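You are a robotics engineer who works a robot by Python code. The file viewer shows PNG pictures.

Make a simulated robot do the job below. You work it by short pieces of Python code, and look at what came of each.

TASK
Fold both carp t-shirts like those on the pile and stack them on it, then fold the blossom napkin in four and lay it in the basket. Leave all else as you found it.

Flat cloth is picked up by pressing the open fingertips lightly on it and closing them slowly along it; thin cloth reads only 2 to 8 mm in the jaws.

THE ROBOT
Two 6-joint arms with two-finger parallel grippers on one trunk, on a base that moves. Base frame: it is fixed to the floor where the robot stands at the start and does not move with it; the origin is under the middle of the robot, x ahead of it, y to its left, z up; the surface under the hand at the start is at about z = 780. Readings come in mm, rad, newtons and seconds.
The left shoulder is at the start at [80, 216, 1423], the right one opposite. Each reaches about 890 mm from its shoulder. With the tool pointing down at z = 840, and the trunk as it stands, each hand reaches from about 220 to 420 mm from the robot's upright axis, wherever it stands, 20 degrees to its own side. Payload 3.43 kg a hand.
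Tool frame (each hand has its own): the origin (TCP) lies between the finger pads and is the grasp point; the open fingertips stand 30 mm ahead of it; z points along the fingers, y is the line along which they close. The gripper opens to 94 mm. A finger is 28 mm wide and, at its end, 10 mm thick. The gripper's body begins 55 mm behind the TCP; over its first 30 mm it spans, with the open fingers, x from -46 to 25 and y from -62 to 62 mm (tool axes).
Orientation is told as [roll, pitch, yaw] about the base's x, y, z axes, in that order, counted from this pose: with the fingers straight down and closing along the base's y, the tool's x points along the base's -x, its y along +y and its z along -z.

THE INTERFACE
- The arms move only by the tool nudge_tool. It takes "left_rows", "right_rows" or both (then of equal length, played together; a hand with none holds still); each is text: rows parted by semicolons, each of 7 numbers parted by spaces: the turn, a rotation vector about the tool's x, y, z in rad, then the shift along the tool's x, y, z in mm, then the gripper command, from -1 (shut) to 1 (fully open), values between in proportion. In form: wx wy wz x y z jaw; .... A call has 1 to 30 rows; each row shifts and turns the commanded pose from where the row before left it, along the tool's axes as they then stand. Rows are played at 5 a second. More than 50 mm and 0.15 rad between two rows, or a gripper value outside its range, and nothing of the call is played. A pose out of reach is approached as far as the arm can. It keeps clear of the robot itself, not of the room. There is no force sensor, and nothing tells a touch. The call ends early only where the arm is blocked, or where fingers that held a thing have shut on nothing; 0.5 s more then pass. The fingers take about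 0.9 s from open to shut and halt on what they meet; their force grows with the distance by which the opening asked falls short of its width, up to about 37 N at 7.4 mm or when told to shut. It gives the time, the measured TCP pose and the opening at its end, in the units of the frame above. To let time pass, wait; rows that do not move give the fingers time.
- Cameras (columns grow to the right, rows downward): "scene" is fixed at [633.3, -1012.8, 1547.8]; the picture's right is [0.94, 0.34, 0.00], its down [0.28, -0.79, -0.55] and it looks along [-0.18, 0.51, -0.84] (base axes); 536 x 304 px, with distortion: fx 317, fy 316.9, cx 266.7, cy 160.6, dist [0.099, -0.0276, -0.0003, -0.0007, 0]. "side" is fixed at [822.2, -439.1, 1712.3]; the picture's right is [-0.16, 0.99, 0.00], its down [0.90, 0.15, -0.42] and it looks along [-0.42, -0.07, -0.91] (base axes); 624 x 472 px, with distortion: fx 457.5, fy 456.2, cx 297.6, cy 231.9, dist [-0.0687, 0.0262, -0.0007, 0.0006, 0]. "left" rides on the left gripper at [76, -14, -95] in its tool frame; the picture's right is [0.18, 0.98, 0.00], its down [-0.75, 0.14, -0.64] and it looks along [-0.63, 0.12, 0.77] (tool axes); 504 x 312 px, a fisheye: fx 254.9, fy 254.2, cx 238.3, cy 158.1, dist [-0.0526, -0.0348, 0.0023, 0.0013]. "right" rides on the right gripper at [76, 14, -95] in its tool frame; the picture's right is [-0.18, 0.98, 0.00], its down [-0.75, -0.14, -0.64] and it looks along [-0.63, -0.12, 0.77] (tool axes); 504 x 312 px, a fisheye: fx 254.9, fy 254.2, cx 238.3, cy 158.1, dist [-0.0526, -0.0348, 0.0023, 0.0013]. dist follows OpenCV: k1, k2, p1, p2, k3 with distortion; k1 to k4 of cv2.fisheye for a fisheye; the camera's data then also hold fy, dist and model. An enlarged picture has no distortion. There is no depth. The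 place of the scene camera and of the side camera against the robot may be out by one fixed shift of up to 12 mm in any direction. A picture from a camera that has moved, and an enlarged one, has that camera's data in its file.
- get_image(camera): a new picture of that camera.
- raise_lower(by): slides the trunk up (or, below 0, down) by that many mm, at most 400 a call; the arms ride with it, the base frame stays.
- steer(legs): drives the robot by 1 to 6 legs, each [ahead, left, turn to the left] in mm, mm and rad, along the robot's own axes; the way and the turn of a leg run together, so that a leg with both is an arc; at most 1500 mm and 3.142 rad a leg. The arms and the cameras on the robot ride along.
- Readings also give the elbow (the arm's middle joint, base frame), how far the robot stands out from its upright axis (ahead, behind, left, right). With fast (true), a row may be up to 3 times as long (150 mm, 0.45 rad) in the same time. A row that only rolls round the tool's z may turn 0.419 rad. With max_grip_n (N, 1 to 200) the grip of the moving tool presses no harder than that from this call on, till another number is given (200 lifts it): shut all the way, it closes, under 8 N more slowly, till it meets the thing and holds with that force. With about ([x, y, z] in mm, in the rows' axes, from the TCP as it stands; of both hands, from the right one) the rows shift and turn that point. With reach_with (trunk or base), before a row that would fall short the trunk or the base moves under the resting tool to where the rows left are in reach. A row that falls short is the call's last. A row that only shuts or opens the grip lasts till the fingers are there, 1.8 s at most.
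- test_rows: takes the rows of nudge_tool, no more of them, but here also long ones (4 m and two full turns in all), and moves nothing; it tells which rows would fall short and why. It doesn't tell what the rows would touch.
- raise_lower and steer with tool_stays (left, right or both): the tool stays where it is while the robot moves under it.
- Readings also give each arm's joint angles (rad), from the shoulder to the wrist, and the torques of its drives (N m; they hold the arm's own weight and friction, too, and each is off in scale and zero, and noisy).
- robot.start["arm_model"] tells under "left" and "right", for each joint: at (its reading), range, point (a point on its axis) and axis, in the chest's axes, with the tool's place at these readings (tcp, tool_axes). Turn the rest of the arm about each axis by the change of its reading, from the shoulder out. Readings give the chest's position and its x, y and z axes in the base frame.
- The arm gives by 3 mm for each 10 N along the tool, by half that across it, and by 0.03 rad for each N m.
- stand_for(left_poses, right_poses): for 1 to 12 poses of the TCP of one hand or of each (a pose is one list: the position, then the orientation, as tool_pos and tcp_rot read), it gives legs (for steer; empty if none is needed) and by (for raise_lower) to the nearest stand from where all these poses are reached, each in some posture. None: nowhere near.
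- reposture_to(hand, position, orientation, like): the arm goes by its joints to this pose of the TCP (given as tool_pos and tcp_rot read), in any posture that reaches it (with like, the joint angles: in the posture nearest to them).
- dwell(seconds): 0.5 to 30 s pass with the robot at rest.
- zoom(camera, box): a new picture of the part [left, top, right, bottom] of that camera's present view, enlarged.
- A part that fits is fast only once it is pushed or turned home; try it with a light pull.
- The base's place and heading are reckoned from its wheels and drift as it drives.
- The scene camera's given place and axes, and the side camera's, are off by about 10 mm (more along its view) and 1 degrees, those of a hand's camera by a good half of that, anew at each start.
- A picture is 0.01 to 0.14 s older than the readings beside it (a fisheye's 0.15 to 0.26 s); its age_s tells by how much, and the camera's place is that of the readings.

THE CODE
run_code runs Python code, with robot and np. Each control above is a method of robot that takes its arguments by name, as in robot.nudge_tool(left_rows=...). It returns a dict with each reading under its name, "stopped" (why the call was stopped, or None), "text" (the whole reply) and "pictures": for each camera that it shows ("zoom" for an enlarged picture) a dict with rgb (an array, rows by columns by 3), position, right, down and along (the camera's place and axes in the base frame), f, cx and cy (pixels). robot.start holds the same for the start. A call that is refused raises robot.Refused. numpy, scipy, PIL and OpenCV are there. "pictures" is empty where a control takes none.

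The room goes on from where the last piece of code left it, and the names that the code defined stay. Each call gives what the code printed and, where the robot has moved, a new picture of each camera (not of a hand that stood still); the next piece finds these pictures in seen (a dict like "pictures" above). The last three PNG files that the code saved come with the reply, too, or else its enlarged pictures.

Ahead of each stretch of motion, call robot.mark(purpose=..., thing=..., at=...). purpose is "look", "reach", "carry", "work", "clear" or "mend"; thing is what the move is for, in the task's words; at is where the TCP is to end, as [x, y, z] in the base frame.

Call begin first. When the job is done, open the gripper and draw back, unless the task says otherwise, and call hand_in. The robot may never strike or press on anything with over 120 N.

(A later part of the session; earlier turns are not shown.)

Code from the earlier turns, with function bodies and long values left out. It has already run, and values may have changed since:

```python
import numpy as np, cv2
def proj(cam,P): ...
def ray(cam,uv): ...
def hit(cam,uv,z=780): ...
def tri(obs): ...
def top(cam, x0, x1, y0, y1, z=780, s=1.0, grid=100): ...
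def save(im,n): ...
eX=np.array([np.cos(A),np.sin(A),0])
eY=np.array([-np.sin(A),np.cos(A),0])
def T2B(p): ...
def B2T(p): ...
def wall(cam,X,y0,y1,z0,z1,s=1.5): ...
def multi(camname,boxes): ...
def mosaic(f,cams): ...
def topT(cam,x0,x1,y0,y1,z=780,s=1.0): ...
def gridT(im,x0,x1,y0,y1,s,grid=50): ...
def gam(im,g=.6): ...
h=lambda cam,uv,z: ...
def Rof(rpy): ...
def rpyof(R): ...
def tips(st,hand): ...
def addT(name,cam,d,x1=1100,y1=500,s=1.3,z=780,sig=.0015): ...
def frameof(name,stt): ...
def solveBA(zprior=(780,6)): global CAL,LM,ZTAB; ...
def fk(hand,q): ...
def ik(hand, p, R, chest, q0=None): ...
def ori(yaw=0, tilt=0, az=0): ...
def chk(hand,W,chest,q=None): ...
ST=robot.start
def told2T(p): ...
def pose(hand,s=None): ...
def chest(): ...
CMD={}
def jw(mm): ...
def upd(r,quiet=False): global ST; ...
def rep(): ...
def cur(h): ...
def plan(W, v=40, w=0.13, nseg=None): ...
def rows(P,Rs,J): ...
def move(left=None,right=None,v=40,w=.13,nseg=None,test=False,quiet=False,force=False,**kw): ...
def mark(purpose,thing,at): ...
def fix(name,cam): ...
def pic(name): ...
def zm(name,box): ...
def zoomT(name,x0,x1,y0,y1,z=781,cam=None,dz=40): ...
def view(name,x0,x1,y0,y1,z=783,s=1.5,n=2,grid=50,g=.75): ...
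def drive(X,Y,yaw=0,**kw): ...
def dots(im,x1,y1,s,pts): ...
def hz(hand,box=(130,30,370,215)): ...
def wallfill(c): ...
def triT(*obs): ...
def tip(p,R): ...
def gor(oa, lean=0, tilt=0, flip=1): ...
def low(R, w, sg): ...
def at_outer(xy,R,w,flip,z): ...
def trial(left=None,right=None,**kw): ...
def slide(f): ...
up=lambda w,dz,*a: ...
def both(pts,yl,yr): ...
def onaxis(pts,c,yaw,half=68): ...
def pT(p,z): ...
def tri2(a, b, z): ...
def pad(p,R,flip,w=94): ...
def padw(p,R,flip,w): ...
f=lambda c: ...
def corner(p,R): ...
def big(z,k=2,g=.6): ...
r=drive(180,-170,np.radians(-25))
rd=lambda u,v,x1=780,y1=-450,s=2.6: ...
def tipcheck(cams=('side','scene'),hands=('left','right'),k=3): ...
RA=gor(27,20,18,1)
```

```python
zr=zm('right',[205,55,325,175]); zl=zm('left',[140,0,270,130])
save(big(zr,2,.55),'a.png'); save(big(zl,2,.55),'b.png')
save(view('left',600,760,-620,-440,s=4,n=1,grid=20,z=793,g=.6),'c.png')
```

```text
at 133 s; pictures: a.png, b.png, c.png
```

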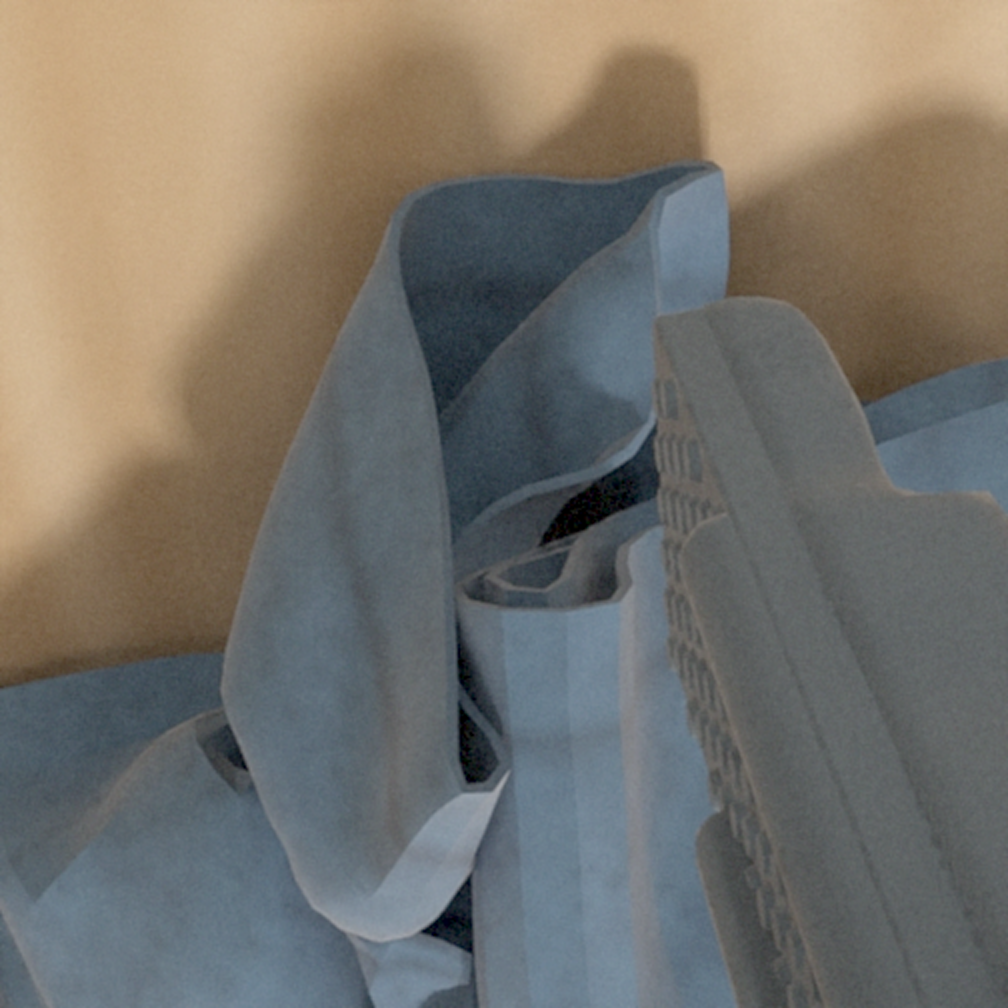

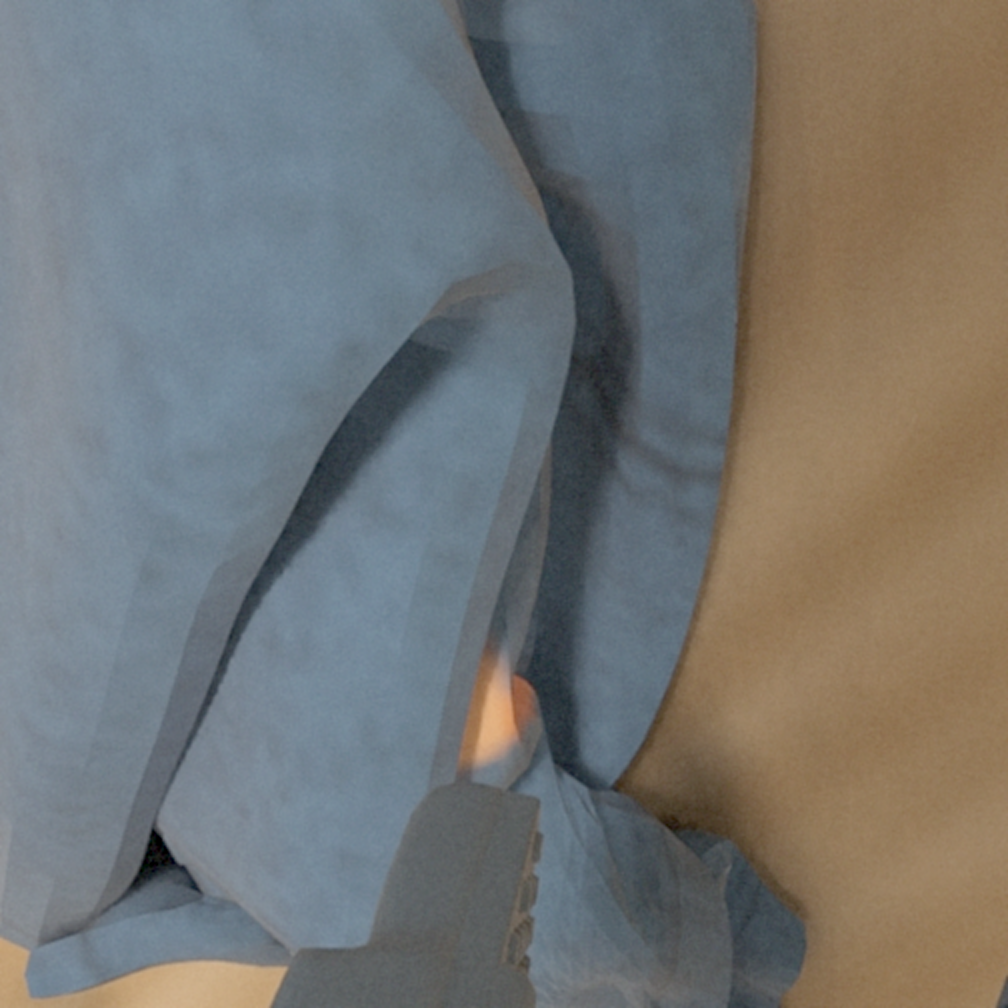

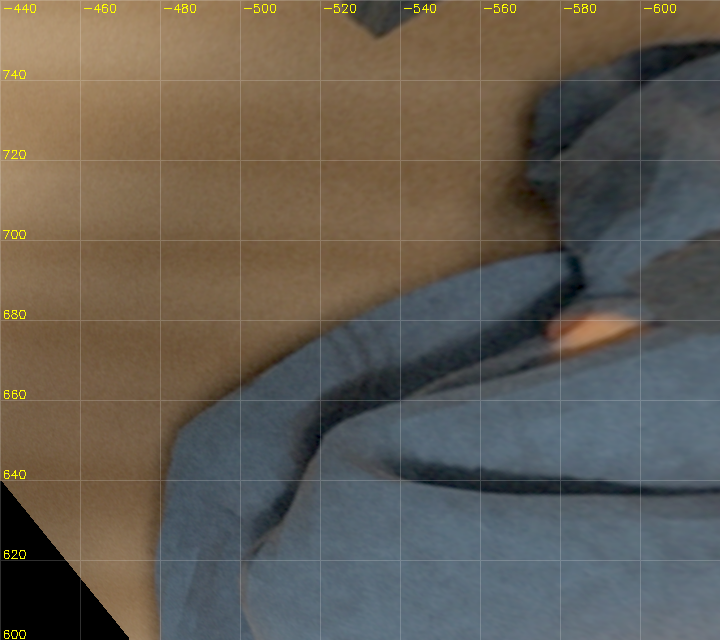

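```python
cs_=pic('scene'); print('corner3',triT((zr,(715/2,168/2)),(cs_,proj(cs_,pT(rd(1339-702,400),815)))),'corner2',triT((zr,(405/2,200/2)),(cs_,proj(cs_,pT(rd(1340-702,312),815)))))
RA=gor(27,22,20,1); oA=np.array([.891,.454,0])
pA=at_outer((686,-517),RA,32,1,781.3)
RB=gor(-25,0,-28,-1); pB=tip((644,-684,792.5),RB)[0]
print(pA,pB)
move(left=[(pA+22*oA+[0,0,24],RA,32),(pA+3*oA+[0,0,13],RA),(pA,RA)],right=[(pB-45*RB[:,2]+[0,-8,0],RB,48),(pB-18*RB[:,2]+[0,-4,-3],RB),(pB,RB)],v=[25,12,7])
save(np.hstack([hz('left',(150,20,330,190)),hz('right',(150,20,330,190))]),'a.png')
```

```text
corner3 (array([ 619.1, -694.3,  798.6]), [0.0, 0.0]) corner2 (array([ 652.6, -694.7,  795.4]), [0.2, 0.2])
[ 685.104 -520.706  820.868] [ 638.048 -696.765  818.988]
12 rows
t 135.5 stopped None chest [ 178.791 -175.252 1350.2     -0.429]
  left [ 684.1 -522.9  821. ] z [-0.16 -0.46 -0.87] y [ 0.83  0.42 -0.37] w 31.9 tq [0.53, 14.06, 1.09, 7.95, 0.3, 0.15, -0.01] cmd-meas [ 1.   2.2 -0.1]
  right [ 638.  -698.5  818.1] z [ 0.2   0.42 -0.88] y [-0.91  0.42 -0.  ] w 47.4 tq [-0.12, 17.15, -0.68, 7.63, 0.35, -0.06, -0.09] cmd-meas [0.1 1.7 0.9]
at 136 s; pictures: scene, right, left, side, a.png
```

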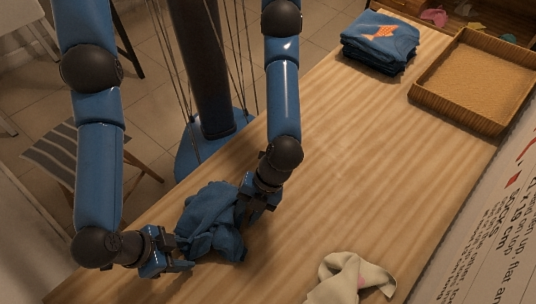

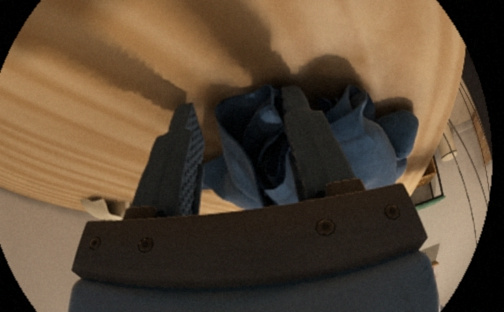

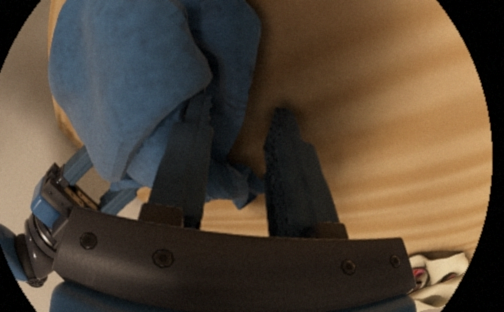

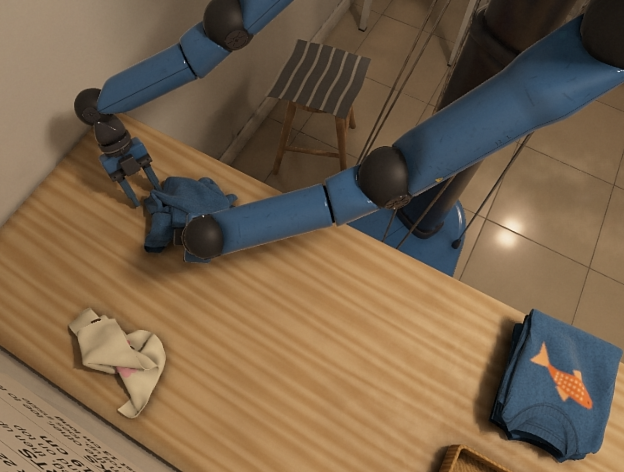

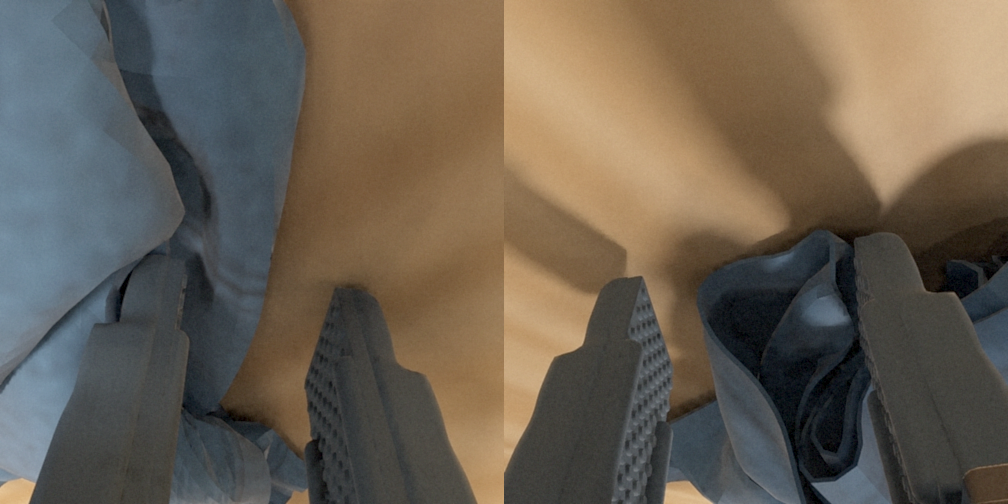

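```python
zl2=zm('left',[150,20,330,190])
print(triT((zl,(725/2,468/2)),(zl2,(267,283))), triT((zl,(757/2,10/2)),(zl2,(304,50))), triT((zl,(625/2,440/2)),(zl2,(215,268))))
p,R=pose('left'); print([ (p+R@np.array([x,y,30])).round(1) for y in(-16,16) for x in(14,-14)])
```

```text
(array([ 677.8, -531. ,  785.9]), [1.6, 1.6]) (array([ 649.8, -494.2,  776.2]), [1.2, 1.2]) (array([ 666.5, -535.2,  790.5]), [1.0, 1.0])
[array([ 658.6, -532.4,  796.3]), array([ 673.6, -554.4,  805.1]), array([ 685.2, -519.1,  784.4]), array([ 700.2, -541. ,  793.3])]
at 136 s; pictures: 490_zoom.png
```

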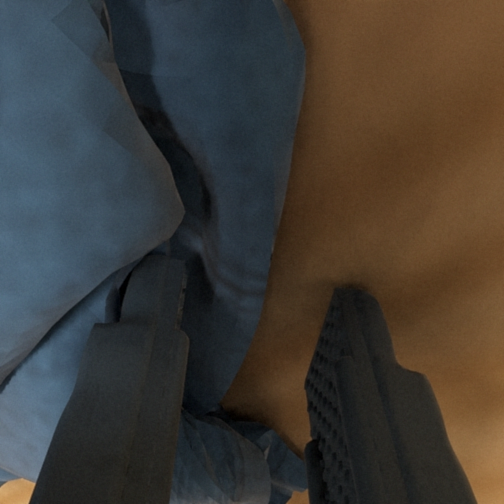

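```python
RA=gor(27,8,14,1); pA=at_outer((680,-525),RA,32,1,780.2)
move(left=[(pA,RA)],v=6,w=.09)
move(left=[(pA-12.5*RA[:,1]-[0,0,.6],None,6),(None,None,0)],right=[(None,None,10),(None,None,0)],nseg=[5,1])
save(np.hstack([hz('left',(150,20,330,190)),hz('right',(150,20,330,190))]),'a.png')
```

```text
4 rows
t 136.9 stopped None chest [ 178.841 -174.807 1350.2     -0.429]
  left [ 672.2 -537.2  816.5] z [-0.01 -0.27 -0.96] y [ 0.88  0.45 -0.14] w 31.9 tq [-0.39, 15.02, 1.14, 8.14, 0.32, 0.68, 0.01] cmd-meas [ 0.6  1.4 -0.8]
  right [ 638.  -698.5  818.3] z [ 0.2   0.42 -0.88] y [-0.91  0.42 -0.  ] w 47.4 tq [-0.53, 17.29, -0.67, 7.97, 0.31, -0.16, -0.04] cmd-meas [0.1 1.7 0.7]
6 rows
t 143.6 stopped None chest [ 179.245 -175.617 1350.1     -0.429]
  left [ 661.  -543.3  816.1] z [-0.01 -0.28 -0.96] y [ 0.88  0.44 -0.14] w 2.5 tq [0.52, 15.3, 1.19, 8.62, 0.17, 0.3, 0.02] cmd-meas [0.7 1.9 0.8]
  right [ 638.1 -698.5  817.7] z [ 0.2   0.42 -0.88] y [-0.91  0.42 -0.  ] w 2.5 tq [-0.54, 16.95, -0.35, 7.89, 0.23, -0.18, -0.06] cmd-meas [-0.   1.7  1.3]
at 144 s; pictures: scene, right, left, side, a.png
```

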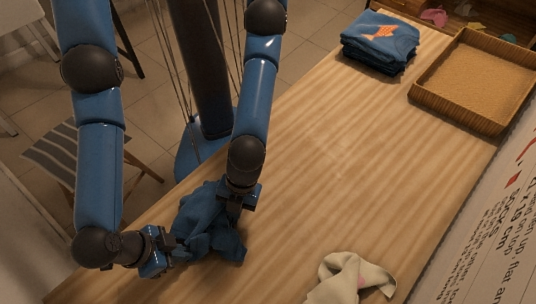

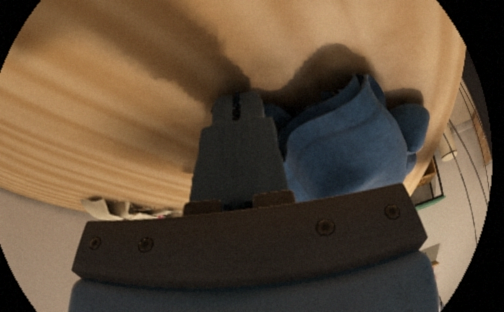

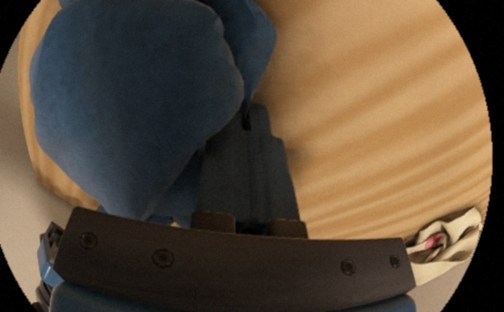

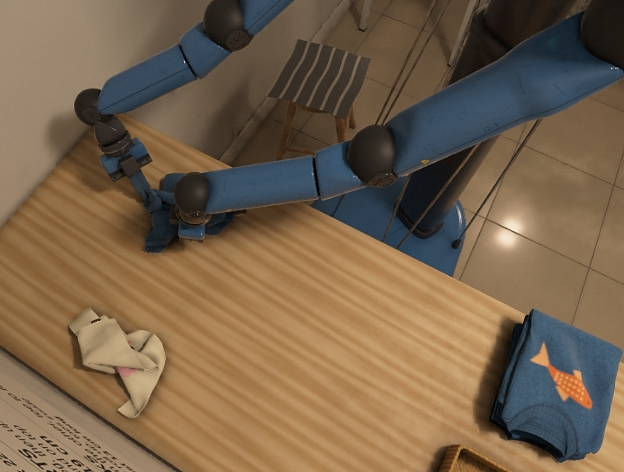

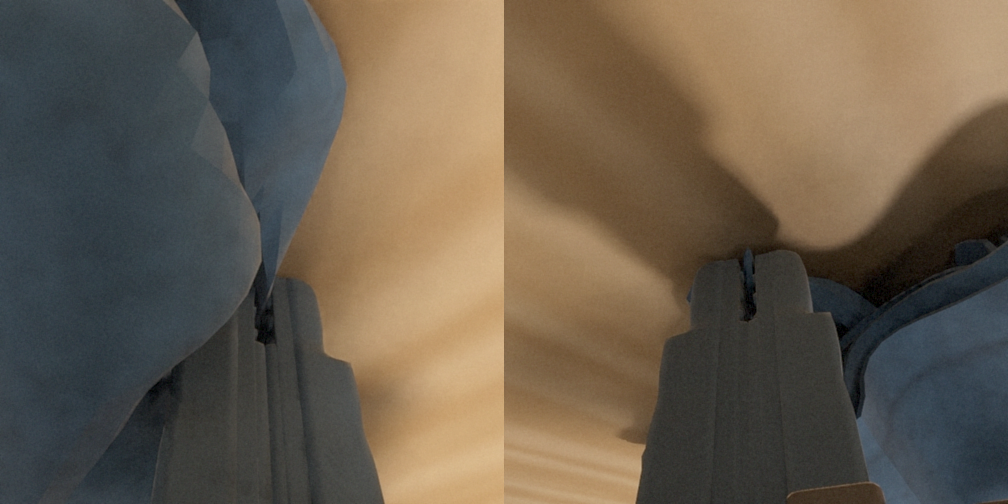

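```python
mark('work','second carp t-shirt',(720,-260,1240))
move(left=[tip((685,-510,850),ori(-75,14,-70)),tip((730,-400,990),ori(-100,20,-40)),tip((760,-300,1100),ori(-115,30,-25))],
     right=[tip((635,-690,855),ori(65,22,50)),tip((630,-650,990),ori(65,22,10)),tip((625,-590,1100),ori(65,32,-10))],v=[20,30,32])
r=robot.raise_lower(by=140); CMD.clear(); upd(r)
save(big(zm('scene',[130,60,400,290]),2,.7),'a.png')
```

```text
TEST 16 rows: left hand would fall short: row 15, 16 (row 15: joint 5 at its end (1 is at the shoulder); short by 32.0 mm and 0.07 rad; the last pose is in reach with the trunk moved by 50.0 mm; with reach_with the robot looks for a place from which the rows are in reach)
right hand would fall short: row 15, 16 (row 15: joint 5 at its end (1 is at the shoulder); short by 28.0 mm and 0.035 rad; the last pose is in reach with the trunk moved by 50.0 mm; with reach_with the robot looks for a place from which the rows are in reach)
Traceback (most recent call last):
  File "code66", line 3, in <module>
    move(left=[tip((685,-510,850),ori(-75,14,-70)),tip((730,-400,990),ori(-100,20,-40)),tip((760,-300,1100),ori(-115,30,-25))],
    ~~~~^^^^^^^^^^^^^^^^^^^^^^^^^^^^^^^^^^^^^^^^^^^^^^^^^^^^^^^^^^^^^^^^^^^^^^^^^^^^^^^^^^^^^^^^^^^^^^^^^^^^^^^^^^^^^^^^^^^^^^^
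  File "code10", line 59, in move
    raise RuntimeError('not in reach')
RuntimeError: not in reach
at 144 s; pictures: scene, side
```

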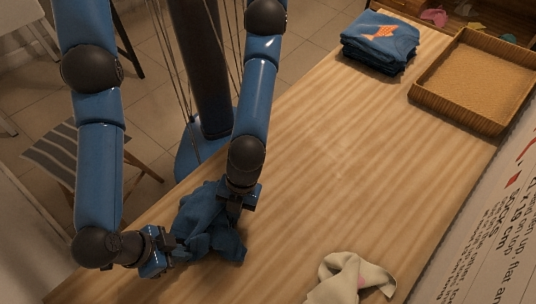

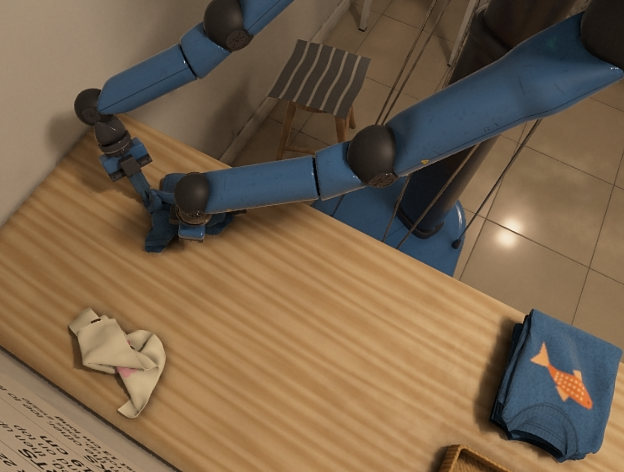

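```python
move(left=[tip((685,-510,850),ori(-75,14,-70)),tip((735,-400,990),ori(-100,26,-40)),tip((775,-300,1100),ori(-115,42,-25))],
     right=[tip((635,-690,855),ori(65,22,50)),tip((635,-650,990),ori(65,26,5)),tip((640,-590,1100),ori(65,42,-15))],v=[20,30,32])
r=robot.raise_lower(by=140); CMD.clear(); upd(r)
save(big(zm('scene',[130,60,400,290]),2,.7),'a.png')
```

```text
16 rows
t 148.1 stopped None chest [ 179.295 -175.173 1350.1     -0.429]
  left [ 756.7 -294.4 1122.1] z [ 0.6  -0.28 -0.75] y [ 0.67 -0.32  0.67] w 2.5 tq [0.74, 10.55, 0.98, 7.05, -0.08, 0.85, -0.02] cmd-meas [0.1 2.9 0.2]
  right [ 620.1 -586.7 1121.7] z [ 0.65 -0.17 -0.74] y [-0.66  0.36 -0.66] w 2.2 tq [-0.52, 11.49, -0.35, 7.17, -0.1, 1.18, -0.04] cmd-meas [0.5 1.9 0.6]
t 150.7 stopped None chest [ 179.305 -175.489 1490.      -0.429]
  left [ 756.3 -294.1 1261.7] z [ 0.6  -0.28 -0.75] y [ 0.67 -0.32  0.67] w 2.5 tq [0.64, 10.91, 0.82, 7.53, -0.14, 0.78, -0.07] 
  right [ 620.6 -586.2 1261.1] z [ 0.65 -0.17 -0.74] y [-0.66  0.36 -0.66] w 2.2 tq [-0.26, 11.35, -0.65, 7.29, -0.04, 1.21, -0.03]
at 152 s; pictures: scene, right, left, side, a.png
```

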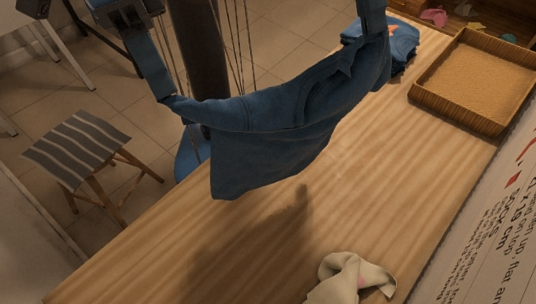

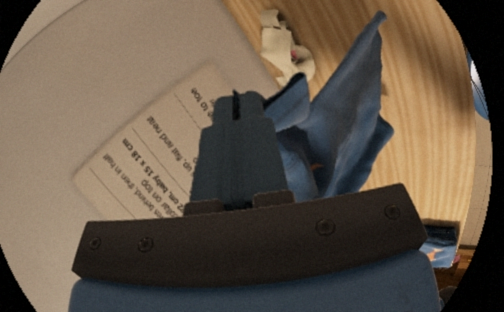

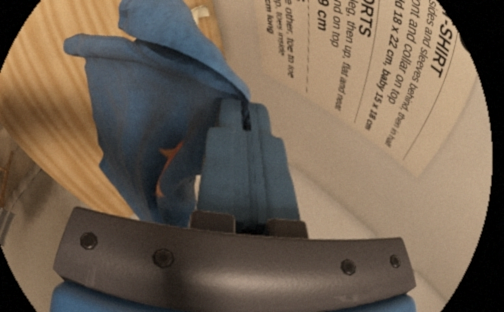

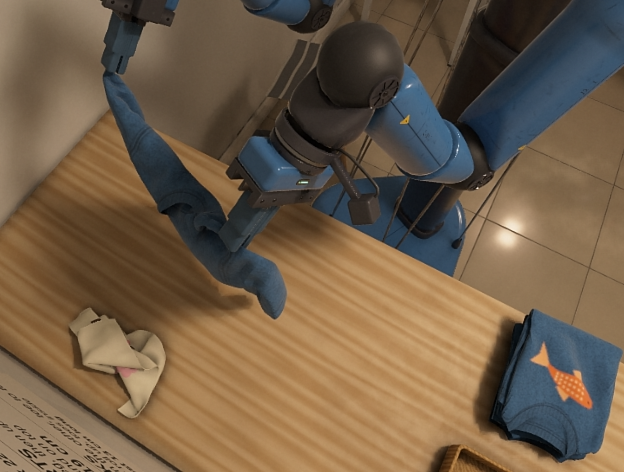

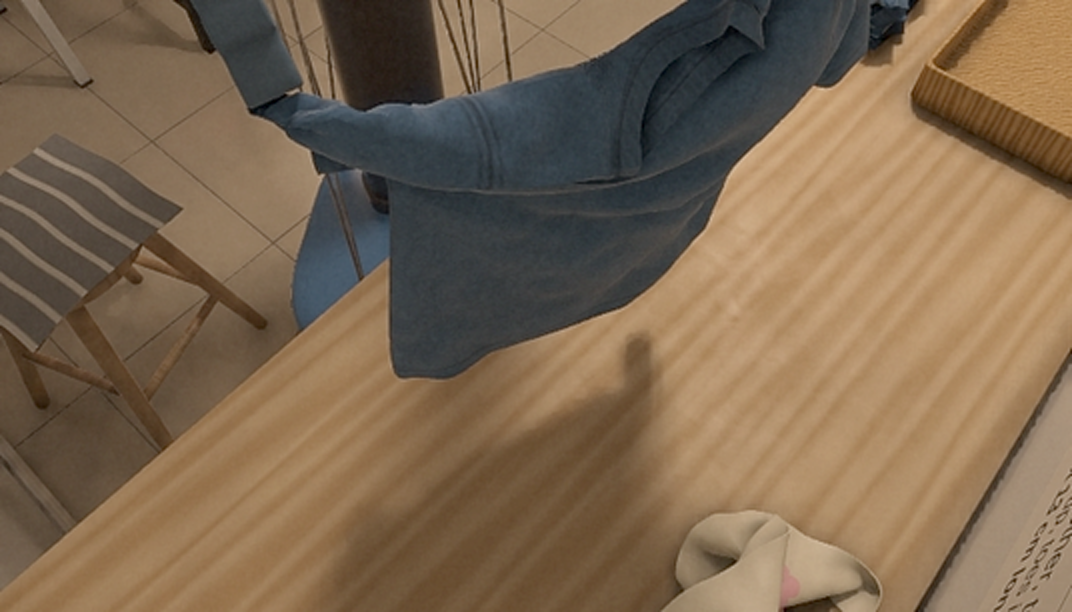

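```python
zs1=zm('scene',[140,10,410,210]); zs2=zm('side',[80,40,320,330]); zr=zm('right',[220,0,420,200]); zl=zm('left',[50,0,270,225])
save(big(zs1,2,.6),'a.png'); save(big(zs2,2,.6),'b.png'); save(np.hstack([gam(zr['rgb']),gam(zl['rgb'])]),'c.png')
```

```text
at 152 s; pictures: a.png, b.png, c.png
```

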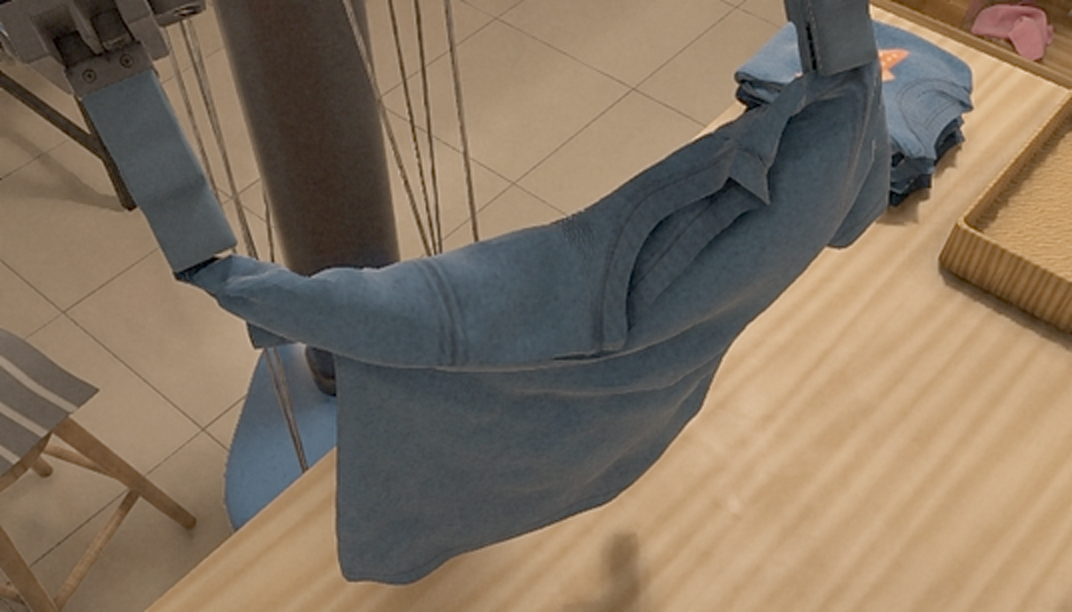

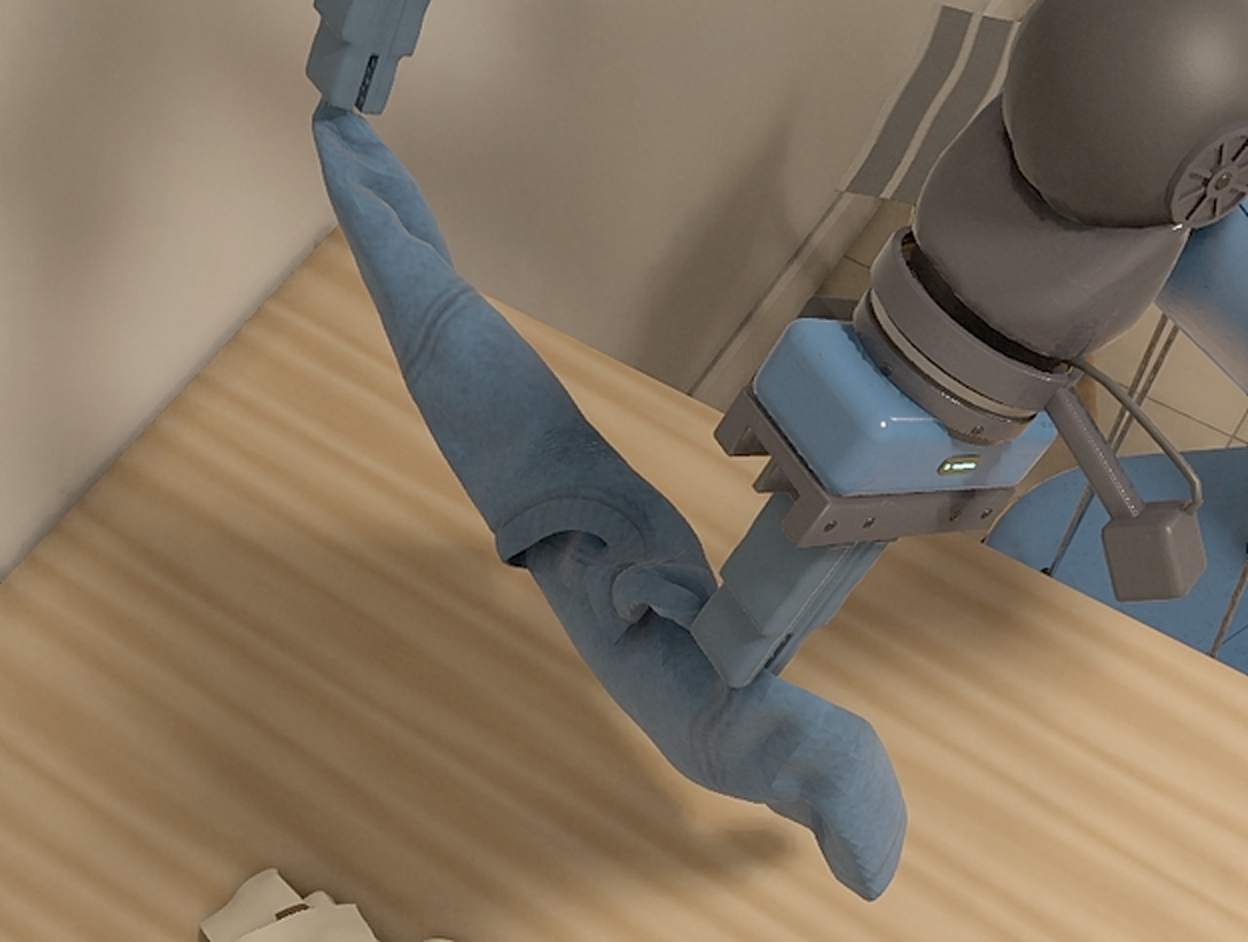

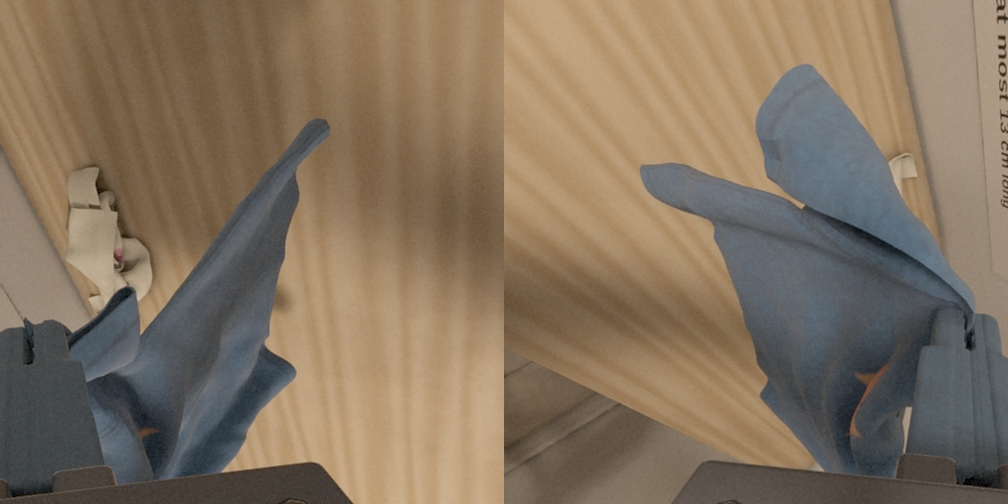

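```python
print('hemB',triT((zs1,(350/2,578/2)),(zr,(322,122))),'hemA',triT((zl,(645-504,172)),(zr,(292,370))))
print('neckB',triT((zs1,(625/2,347/2)),(zs2,(508/2,562/2))),'neckA',triT((zs1,(768/2,203/2)),(zs2,(618/2,642/2))))
print('armB',triT((zs1,(452/2,366/2)),(zs2,(408/2,378/2))),'armBtop',triT((zs1,(425/2,260/2)),(zs2,(468/2,287/2))))
print('cuffA',triT((zl,(803-504,66)),(zs2,(875/2,898/2))),'cuffB low',triT((zs1,(255/2,345/2)),(zr,(130,288))))
for h in('left','right'): p,R=pose(h); print(h,p+30*R[:,2])
```

```text
hemB (array([ 635.5, -568.8,  896.5]), [0.5, 0.5]) hemA (array([ 714.2, -303.7,  862.3]), [1.4, 1.4])
neckB (array([ 760.8, -442.2, 1144.1]), [2.1, 2.1]) neckA (array([ 781.4, -356.2, 1194.9]), [1.2, 1.2])
armB (array([ 714.9, -523.5, 1168.2]), [1.9, 1.9]) armBtop (array([ 680.3, -504. , 1203.9]), [3.5, 3.5])
cuffA (array([ 801.5, -233. , 1115.8]), [2.0, 2.0]) cuffB low (array([ 640.4, -582.5, 1175.2]), [1.7, 1.7])
left [ 774.474 -302.533 1239.345]
right [ 640.074 -591.299 1238.826]
at 152 s; pictures: none, as the robot has not moved
```

```python
Lw=[tip((825,-352,1222),ori(-135,48,-30)),tip((822,-440,1192),ori(-150,52,-38))]
Rw=[tip((545,-548,1180),ori(40,36,-15)),tip((482,-465,1126),ori(10,30,-5))]
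Lw2=[tip((826,-378,1140),ori(-152,50,-35)),tip((845,-200,985),ori(-154,44,-30)),tip((856,-60,850),ori(-155,38,-28)),tip((858,0,797),ori(-155,36,-28))]
Rw2=[tip((484,-385,1074),ori(3,26,5)),tip((503,-218,930),ori(0,22,20)),tip((514,-112,826),ori(0,20,30)),tip((516,-68,795),ori(0,20,30))]
print([np.linalg.norm(a[0]+30*a[1][:,2]-b[0]-30*b[1][:,2]).round() for a,b in zip(Lw+Lw2,Rw+Rw2)])
chk('left',Lw+Lw2,chest(),ST['left_joint angles']); chk('right',Rw+Rw2,chest(),ST['right_joint angles'])
trial(Lw+Lw2,Rw+Rw2)
```

```text
[np.float64(344.0), np.float64(347.0), np.float64(348.0), np.float64(347.0), np.float64(347.0), np.float64(349.0)]
left [ 806. -341. 1242.] err 0.0 [-0.22  0.4   2.   -0.09 -1.56 -1.75] elbow [ 481. -118. 1171.]
left [ 803. -425. 1210.] err 0.0 [-0.32  0.42  1.79 -0.07 -1.31 -1.88] elbow [ 475. -137. 1175.]
left [ 807. -365. 1159.] err 0.0 [-0.23  0.29  1.84 -0.04 -1.26 -2.  ] elbow [ 451.  -98. 1153.]
left [ 827. -190. 1007.] err 0.0 [ 0.14  0.06  1.7   0.19 -1.02 -2.44] elbow [ 398.  -29. 1131.]
left [840. -51. 874.] err 0.0 [ 0.48  0.13  1.24  0.44 -0.83 -2.97] elbow [ 425.   -8. 1136.]
left [842.   8. 821.] err 21.9 [ 0.56  0.22  0.99  0.4  -0.74 -3.  ] elbow [ 457.    3. 1145.]
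right [ 528. -543. 1204.] err 0.0 [-0.02  0.06  2.47  0.09 -1.91 -1.05] elbow [ 217. -428. 1131.]
right [ 467. -464. 1152.] err 3.8 [-0.18 -0.2   2.57  0.08 -1.85 -0.38] elbow [ 127. -396. 1128.]
right [ 471. -386. 1101.] err 0.0 [-0.48 -0.27  2.46  0.02 -1.74  0.  ] elbow [ 102. -408. 1131.]
right [ 492. -222.  958.] err 0.0 [-0.97 -0.15  1.9  -0.07 -1.38  0.55] elbow [ 148. -414. 1126.]
right [ 505. -117.  854.] err 0.0 [-1.16  0.09  1.32 -0.08 -1.07  0.76] elbow [ 215. -358. 1133.]
right [507. -73. 823.] err 0.0 [-1.24  0.23  1.04 -0.12 -0.94  0.86] elbow [ 244. -319. 1146.]
left hand would fall short: row 6 (row 6: joint 6 at its end (1 is at the shoulder); short by 61.0 mm and 0.017 rad; another posture of the arm reaches the last pose; with reach_with the robot looks for a place from which the rows are in reach)
right hand would fall short: row 2, 5, 6 (row 2: joint 3 at its end (1 is at the shoulder); short by 20.0 mm and 0.087 rad; no clear posture reaches the last pose from here; it does with the base -71.0 mm ahead and 71.0 to the left; with reach_with the robot looks for a place from which the rows are in reach)
at 152 s; pictures: scene, side
```

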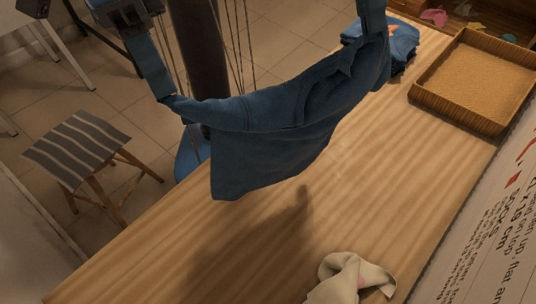

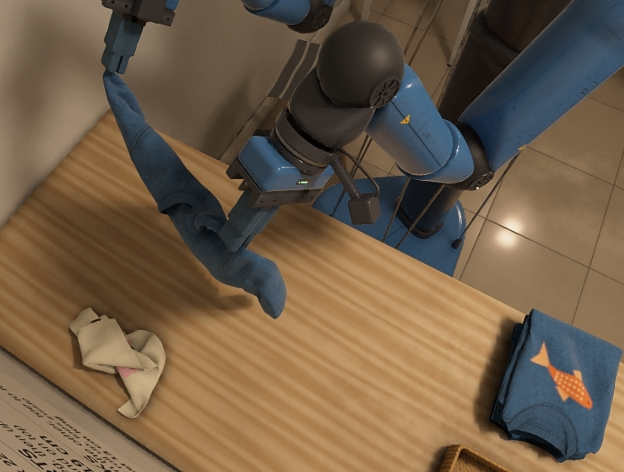

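```python
Lw=[tip((830,-352,1222),ori(-128,46,-30)),tip((832,-436,1192),ori(-140,50,-38))]
Rw=[tip((552,-550,1180),ori(42,34,0)),tip((494,-472,1126),ori(12,26,25))]
Lw2=[tip((834,-376,1140),ori(-142,48,-32)),tip((848,-200,985),ori(-142,42,-22)),tip((856,-60,850),ori(-140,34,-15)),tip((858,0,797),ori(-138,32,-12))]
Rw2=[tip((493,-390,1074),ori(5,22,35)),tip((506,-220,930),ori(0,18,55)),tip((514,-112,826),ori(0,16,70)),tip((516,-68,795),ori(0,16,75))]
print([np.linalg.norm(a[0]+30*a[1][:,2]-b[0]-30*b[1][:,2]).round() for a,b in zip(Lw+Lw2,Rw+Rw2)])
chk('left',Lw+Lw2,chest(),ST['left_joint angles']); chk('right',Rw+Rw2,chest(),ST['right_joint angles'])
trial(Lw+Lw2,Rw+Rw2)
```

```text
[np.float64(344.0), np.float64(346.0), np.float64(348.0), np.float64(347.0), np.float64(347.0), np.float64(349.0)]
left [ 811. -341. 1243.] err 0.0 [-0.21  0.43  1.97 -0.08 -1.6  -1.63] elbow [ 490. -123. 1176.]
left [ 814. -422. 1211.] err 0.0 [-0.3   0.46  1.76 -0.05 -1.35 -1.72] elbow [ 485. -141. 1181.]
left [ 815. -364. 1160.] err 0.0 [-0.24  0.32  1.81 -0.08 -1.3  -1.83] elbow [ 460. -105. 1158.]
left [ 829. -192. 1007.] err 0.0 [ 0.09  0.08  1.7   0.03 -1.04 -2.14] elbow [ 402.  -34. 1132.]
left [840. -56. 875.] err 0.0 [ 0.39  0.12  1.28  0.17 -0.83 -2.49] elbow [ 423.  -15. 1135.]
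left [842.   3. 822.] err 0.0 [ 0.53  0.21  0.99  0.25 -0.69 -2.66] elbow [ 454.   -1. 1144.]
right [ 535. -550. 1205.] err 0.0 [ 0.08  0.13  2.4   0.3  -1.98 -1.04] elbow [ 236. -446. 1136.]
right [ 482. -478. 1153.] err 8.5 [ 0.01 -0.07  2.45  0.39 -2.01 -0.41] elbow [ 172. -409. 1126.]
right [ 484. -396. 1102.] err 0.0 [-0.29 -0.14  2.37  0.28 -1.93 -0.09] elbow [ 150. -403. 1126.]
right [ 501. -228.  959.] err 0.0 [-0.82 -0.08  1.85  0.17 -1.51  0.4 ] elbow [ 170. -401. 1126.]
right [ 511. -120.  855.] err 0.0 [-1.04  0.16  1.25  0.17 -1.19  0.57] elbow [ 240. -350. 1139.]
right [514. -76. 824.] err 0.0 [-1.11  0.31  0.94  0.19 -1.03  0.6 ] elbow [ 274. -313. 1156.]
right hand would fall short: row 2, 5, 6 (row 2: joint 5 at its end (1 is at the shoulder); short by 80.0 mm and 0.489 rad; no clear posture reaches the last pose from here; it does with the base 0.0 mm ahead and 100.0 to the left; with reach_with the robot looks for a place from which the rows are in reach)
at 152 s; pictures: scene, side
```

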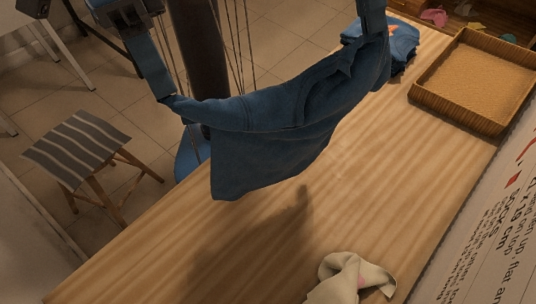

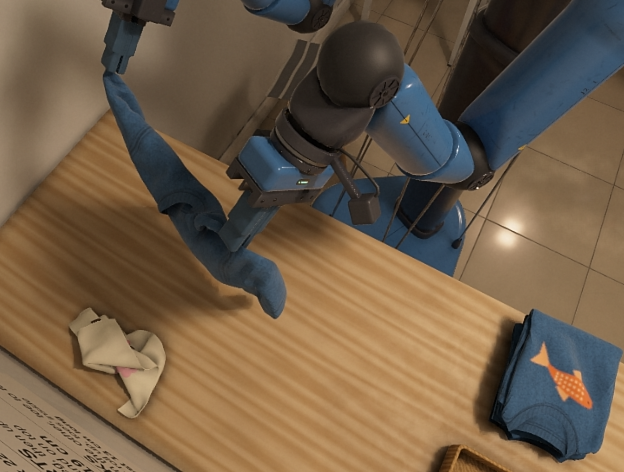

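```python
Lw=[tip((834,-352,1222),ori(-128,46,-30)),tip((842,-436,1190),ori(-140,52,-38))]
Rw=[tip((556,-550,1178),ori(42,36,-8)),tip((504,-472,1124),ori(12,30,8))]
Lw2=[tip((842,-376,1138),ori(-142,48,-32)),tip((850,-210,992),ori(-142,42,-22))]
Rw2=[tip((501,-390,1072),ori(5,24,25)),tip((508,-230,936),ori(0,18,55))]
mark('work','second carp t-shirt',(842,3,822))
move(left=Lw,right=Rw,v=28)
save(big(zm('scene',[130,0,440,230]),2,.7),'a.png')
```

```text
9 rows
t 154.3 stopped None chest [ 179.092 -175.78  1490.      -0.429]
  left [ 823.7 -422.4 1209.5] z [ 0.62 -0.48 -0.61] y [ 0.34 -0.53  0.77] w 2.5 tq [1.12, 13.11, 0.9, 9.47, -0.13, 0.95, -0.05] cmd-meas [-0.3  1.  -1. ]
  right [ 488.7 -474.9 1150.7] z [ 0.5   0.07 -0.87] y [-0.2   0.98 -0.03] w 2.2 tq [0.55, 4.29, -0.64, 7.44, 0.08, 0.84, -0.06] cmd-meas [ 0.4  0.8 -0.7]
at 155 s; pictures: scene, right, left, side, a.png
```

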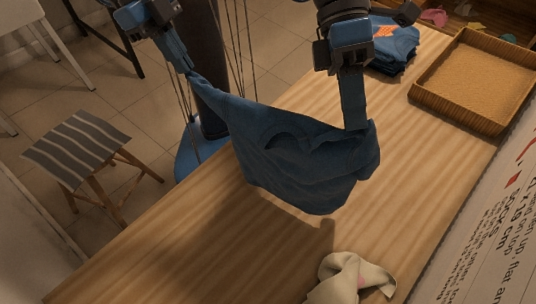

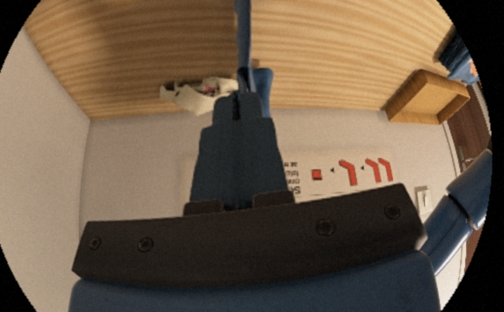

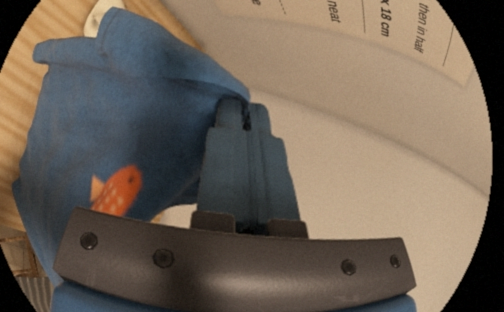

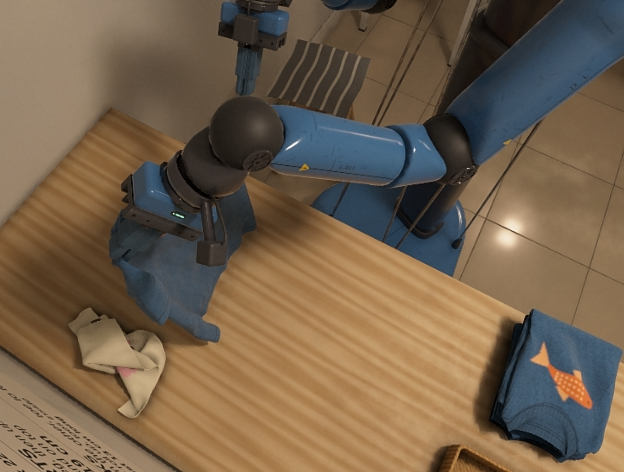

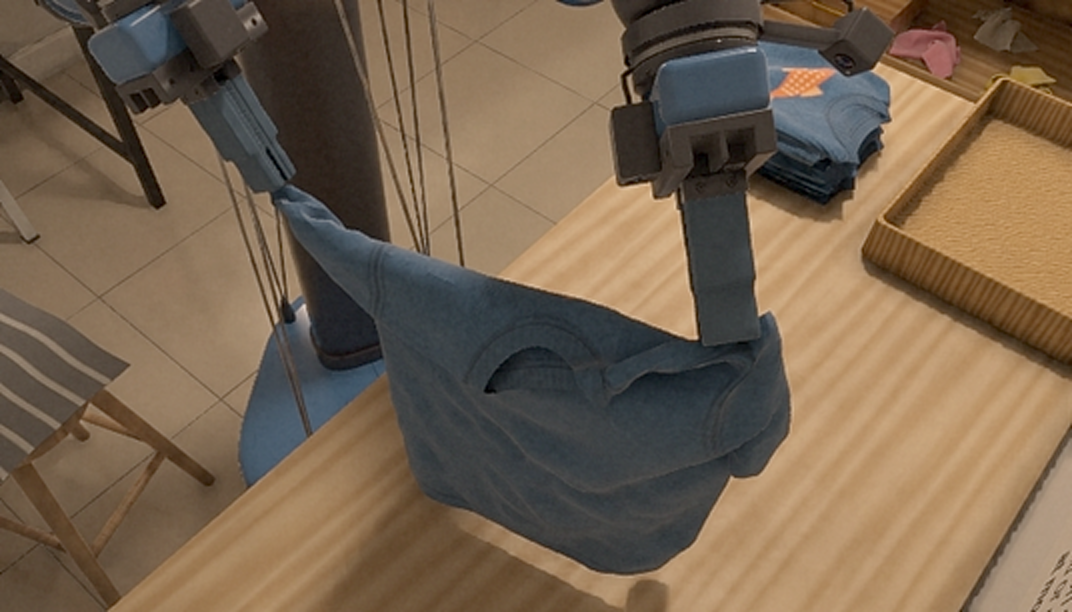

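```python
move(left=Lw2,right=Rw2,v=[24,32])
r=drive(190,-160,0,tool_stays='both')
save(view('side',460,1090,-480,150,s=1.6),'a.png'); save(tipcheck(),'b.png')
```

```text
11 rows
t 159.7 stopped None chest [ 179.399 -175.454 1490.      -0.429]
  left [ 831.5 -202.8 1015. ] z [ 0.62 -0.25 -0.74] y [ 0.41 -0.7   0.58] w 2.5 tq [0.68, 8.59, 0.9, 10.29, -0.05, 0.87, -0.04] cmd-meas [-0.1  0.4 -0.7]
  right [ 503.2 -239.1  964.3] z [ 0.18  0.25 -0.95] y [-0.02  0.97  0.25] w 2.2 tq [-0.08, 6.62, -0.57, 9.09, 0.15, 0.46, -0.06] cmd-meas [-0.5  1.5  0.2]
t 164.1 stopped None chest [ 189.525 -160.114 1490.      -0.016]
  left [ 830.5 -212.9 1014.6] z [ 0.62 -0.26 -0.74] y [ 0.4  -0.71  0.58] w 2.5 tq [1.17, 12.74, 1.19, 9.98, -0.05, 0.77, -0.08] 
  right [ 501.1 -243.6  964.2] z [ 0.18  0.25 -0.95] y [-0.    0.97  0.25] w 2.2 tq [0.06, 1.66, -0.44, 9.32, 0.12, 0.33, -0.06]
at 164 s; pictures: scene, right, left, side, a.png, b.png
```

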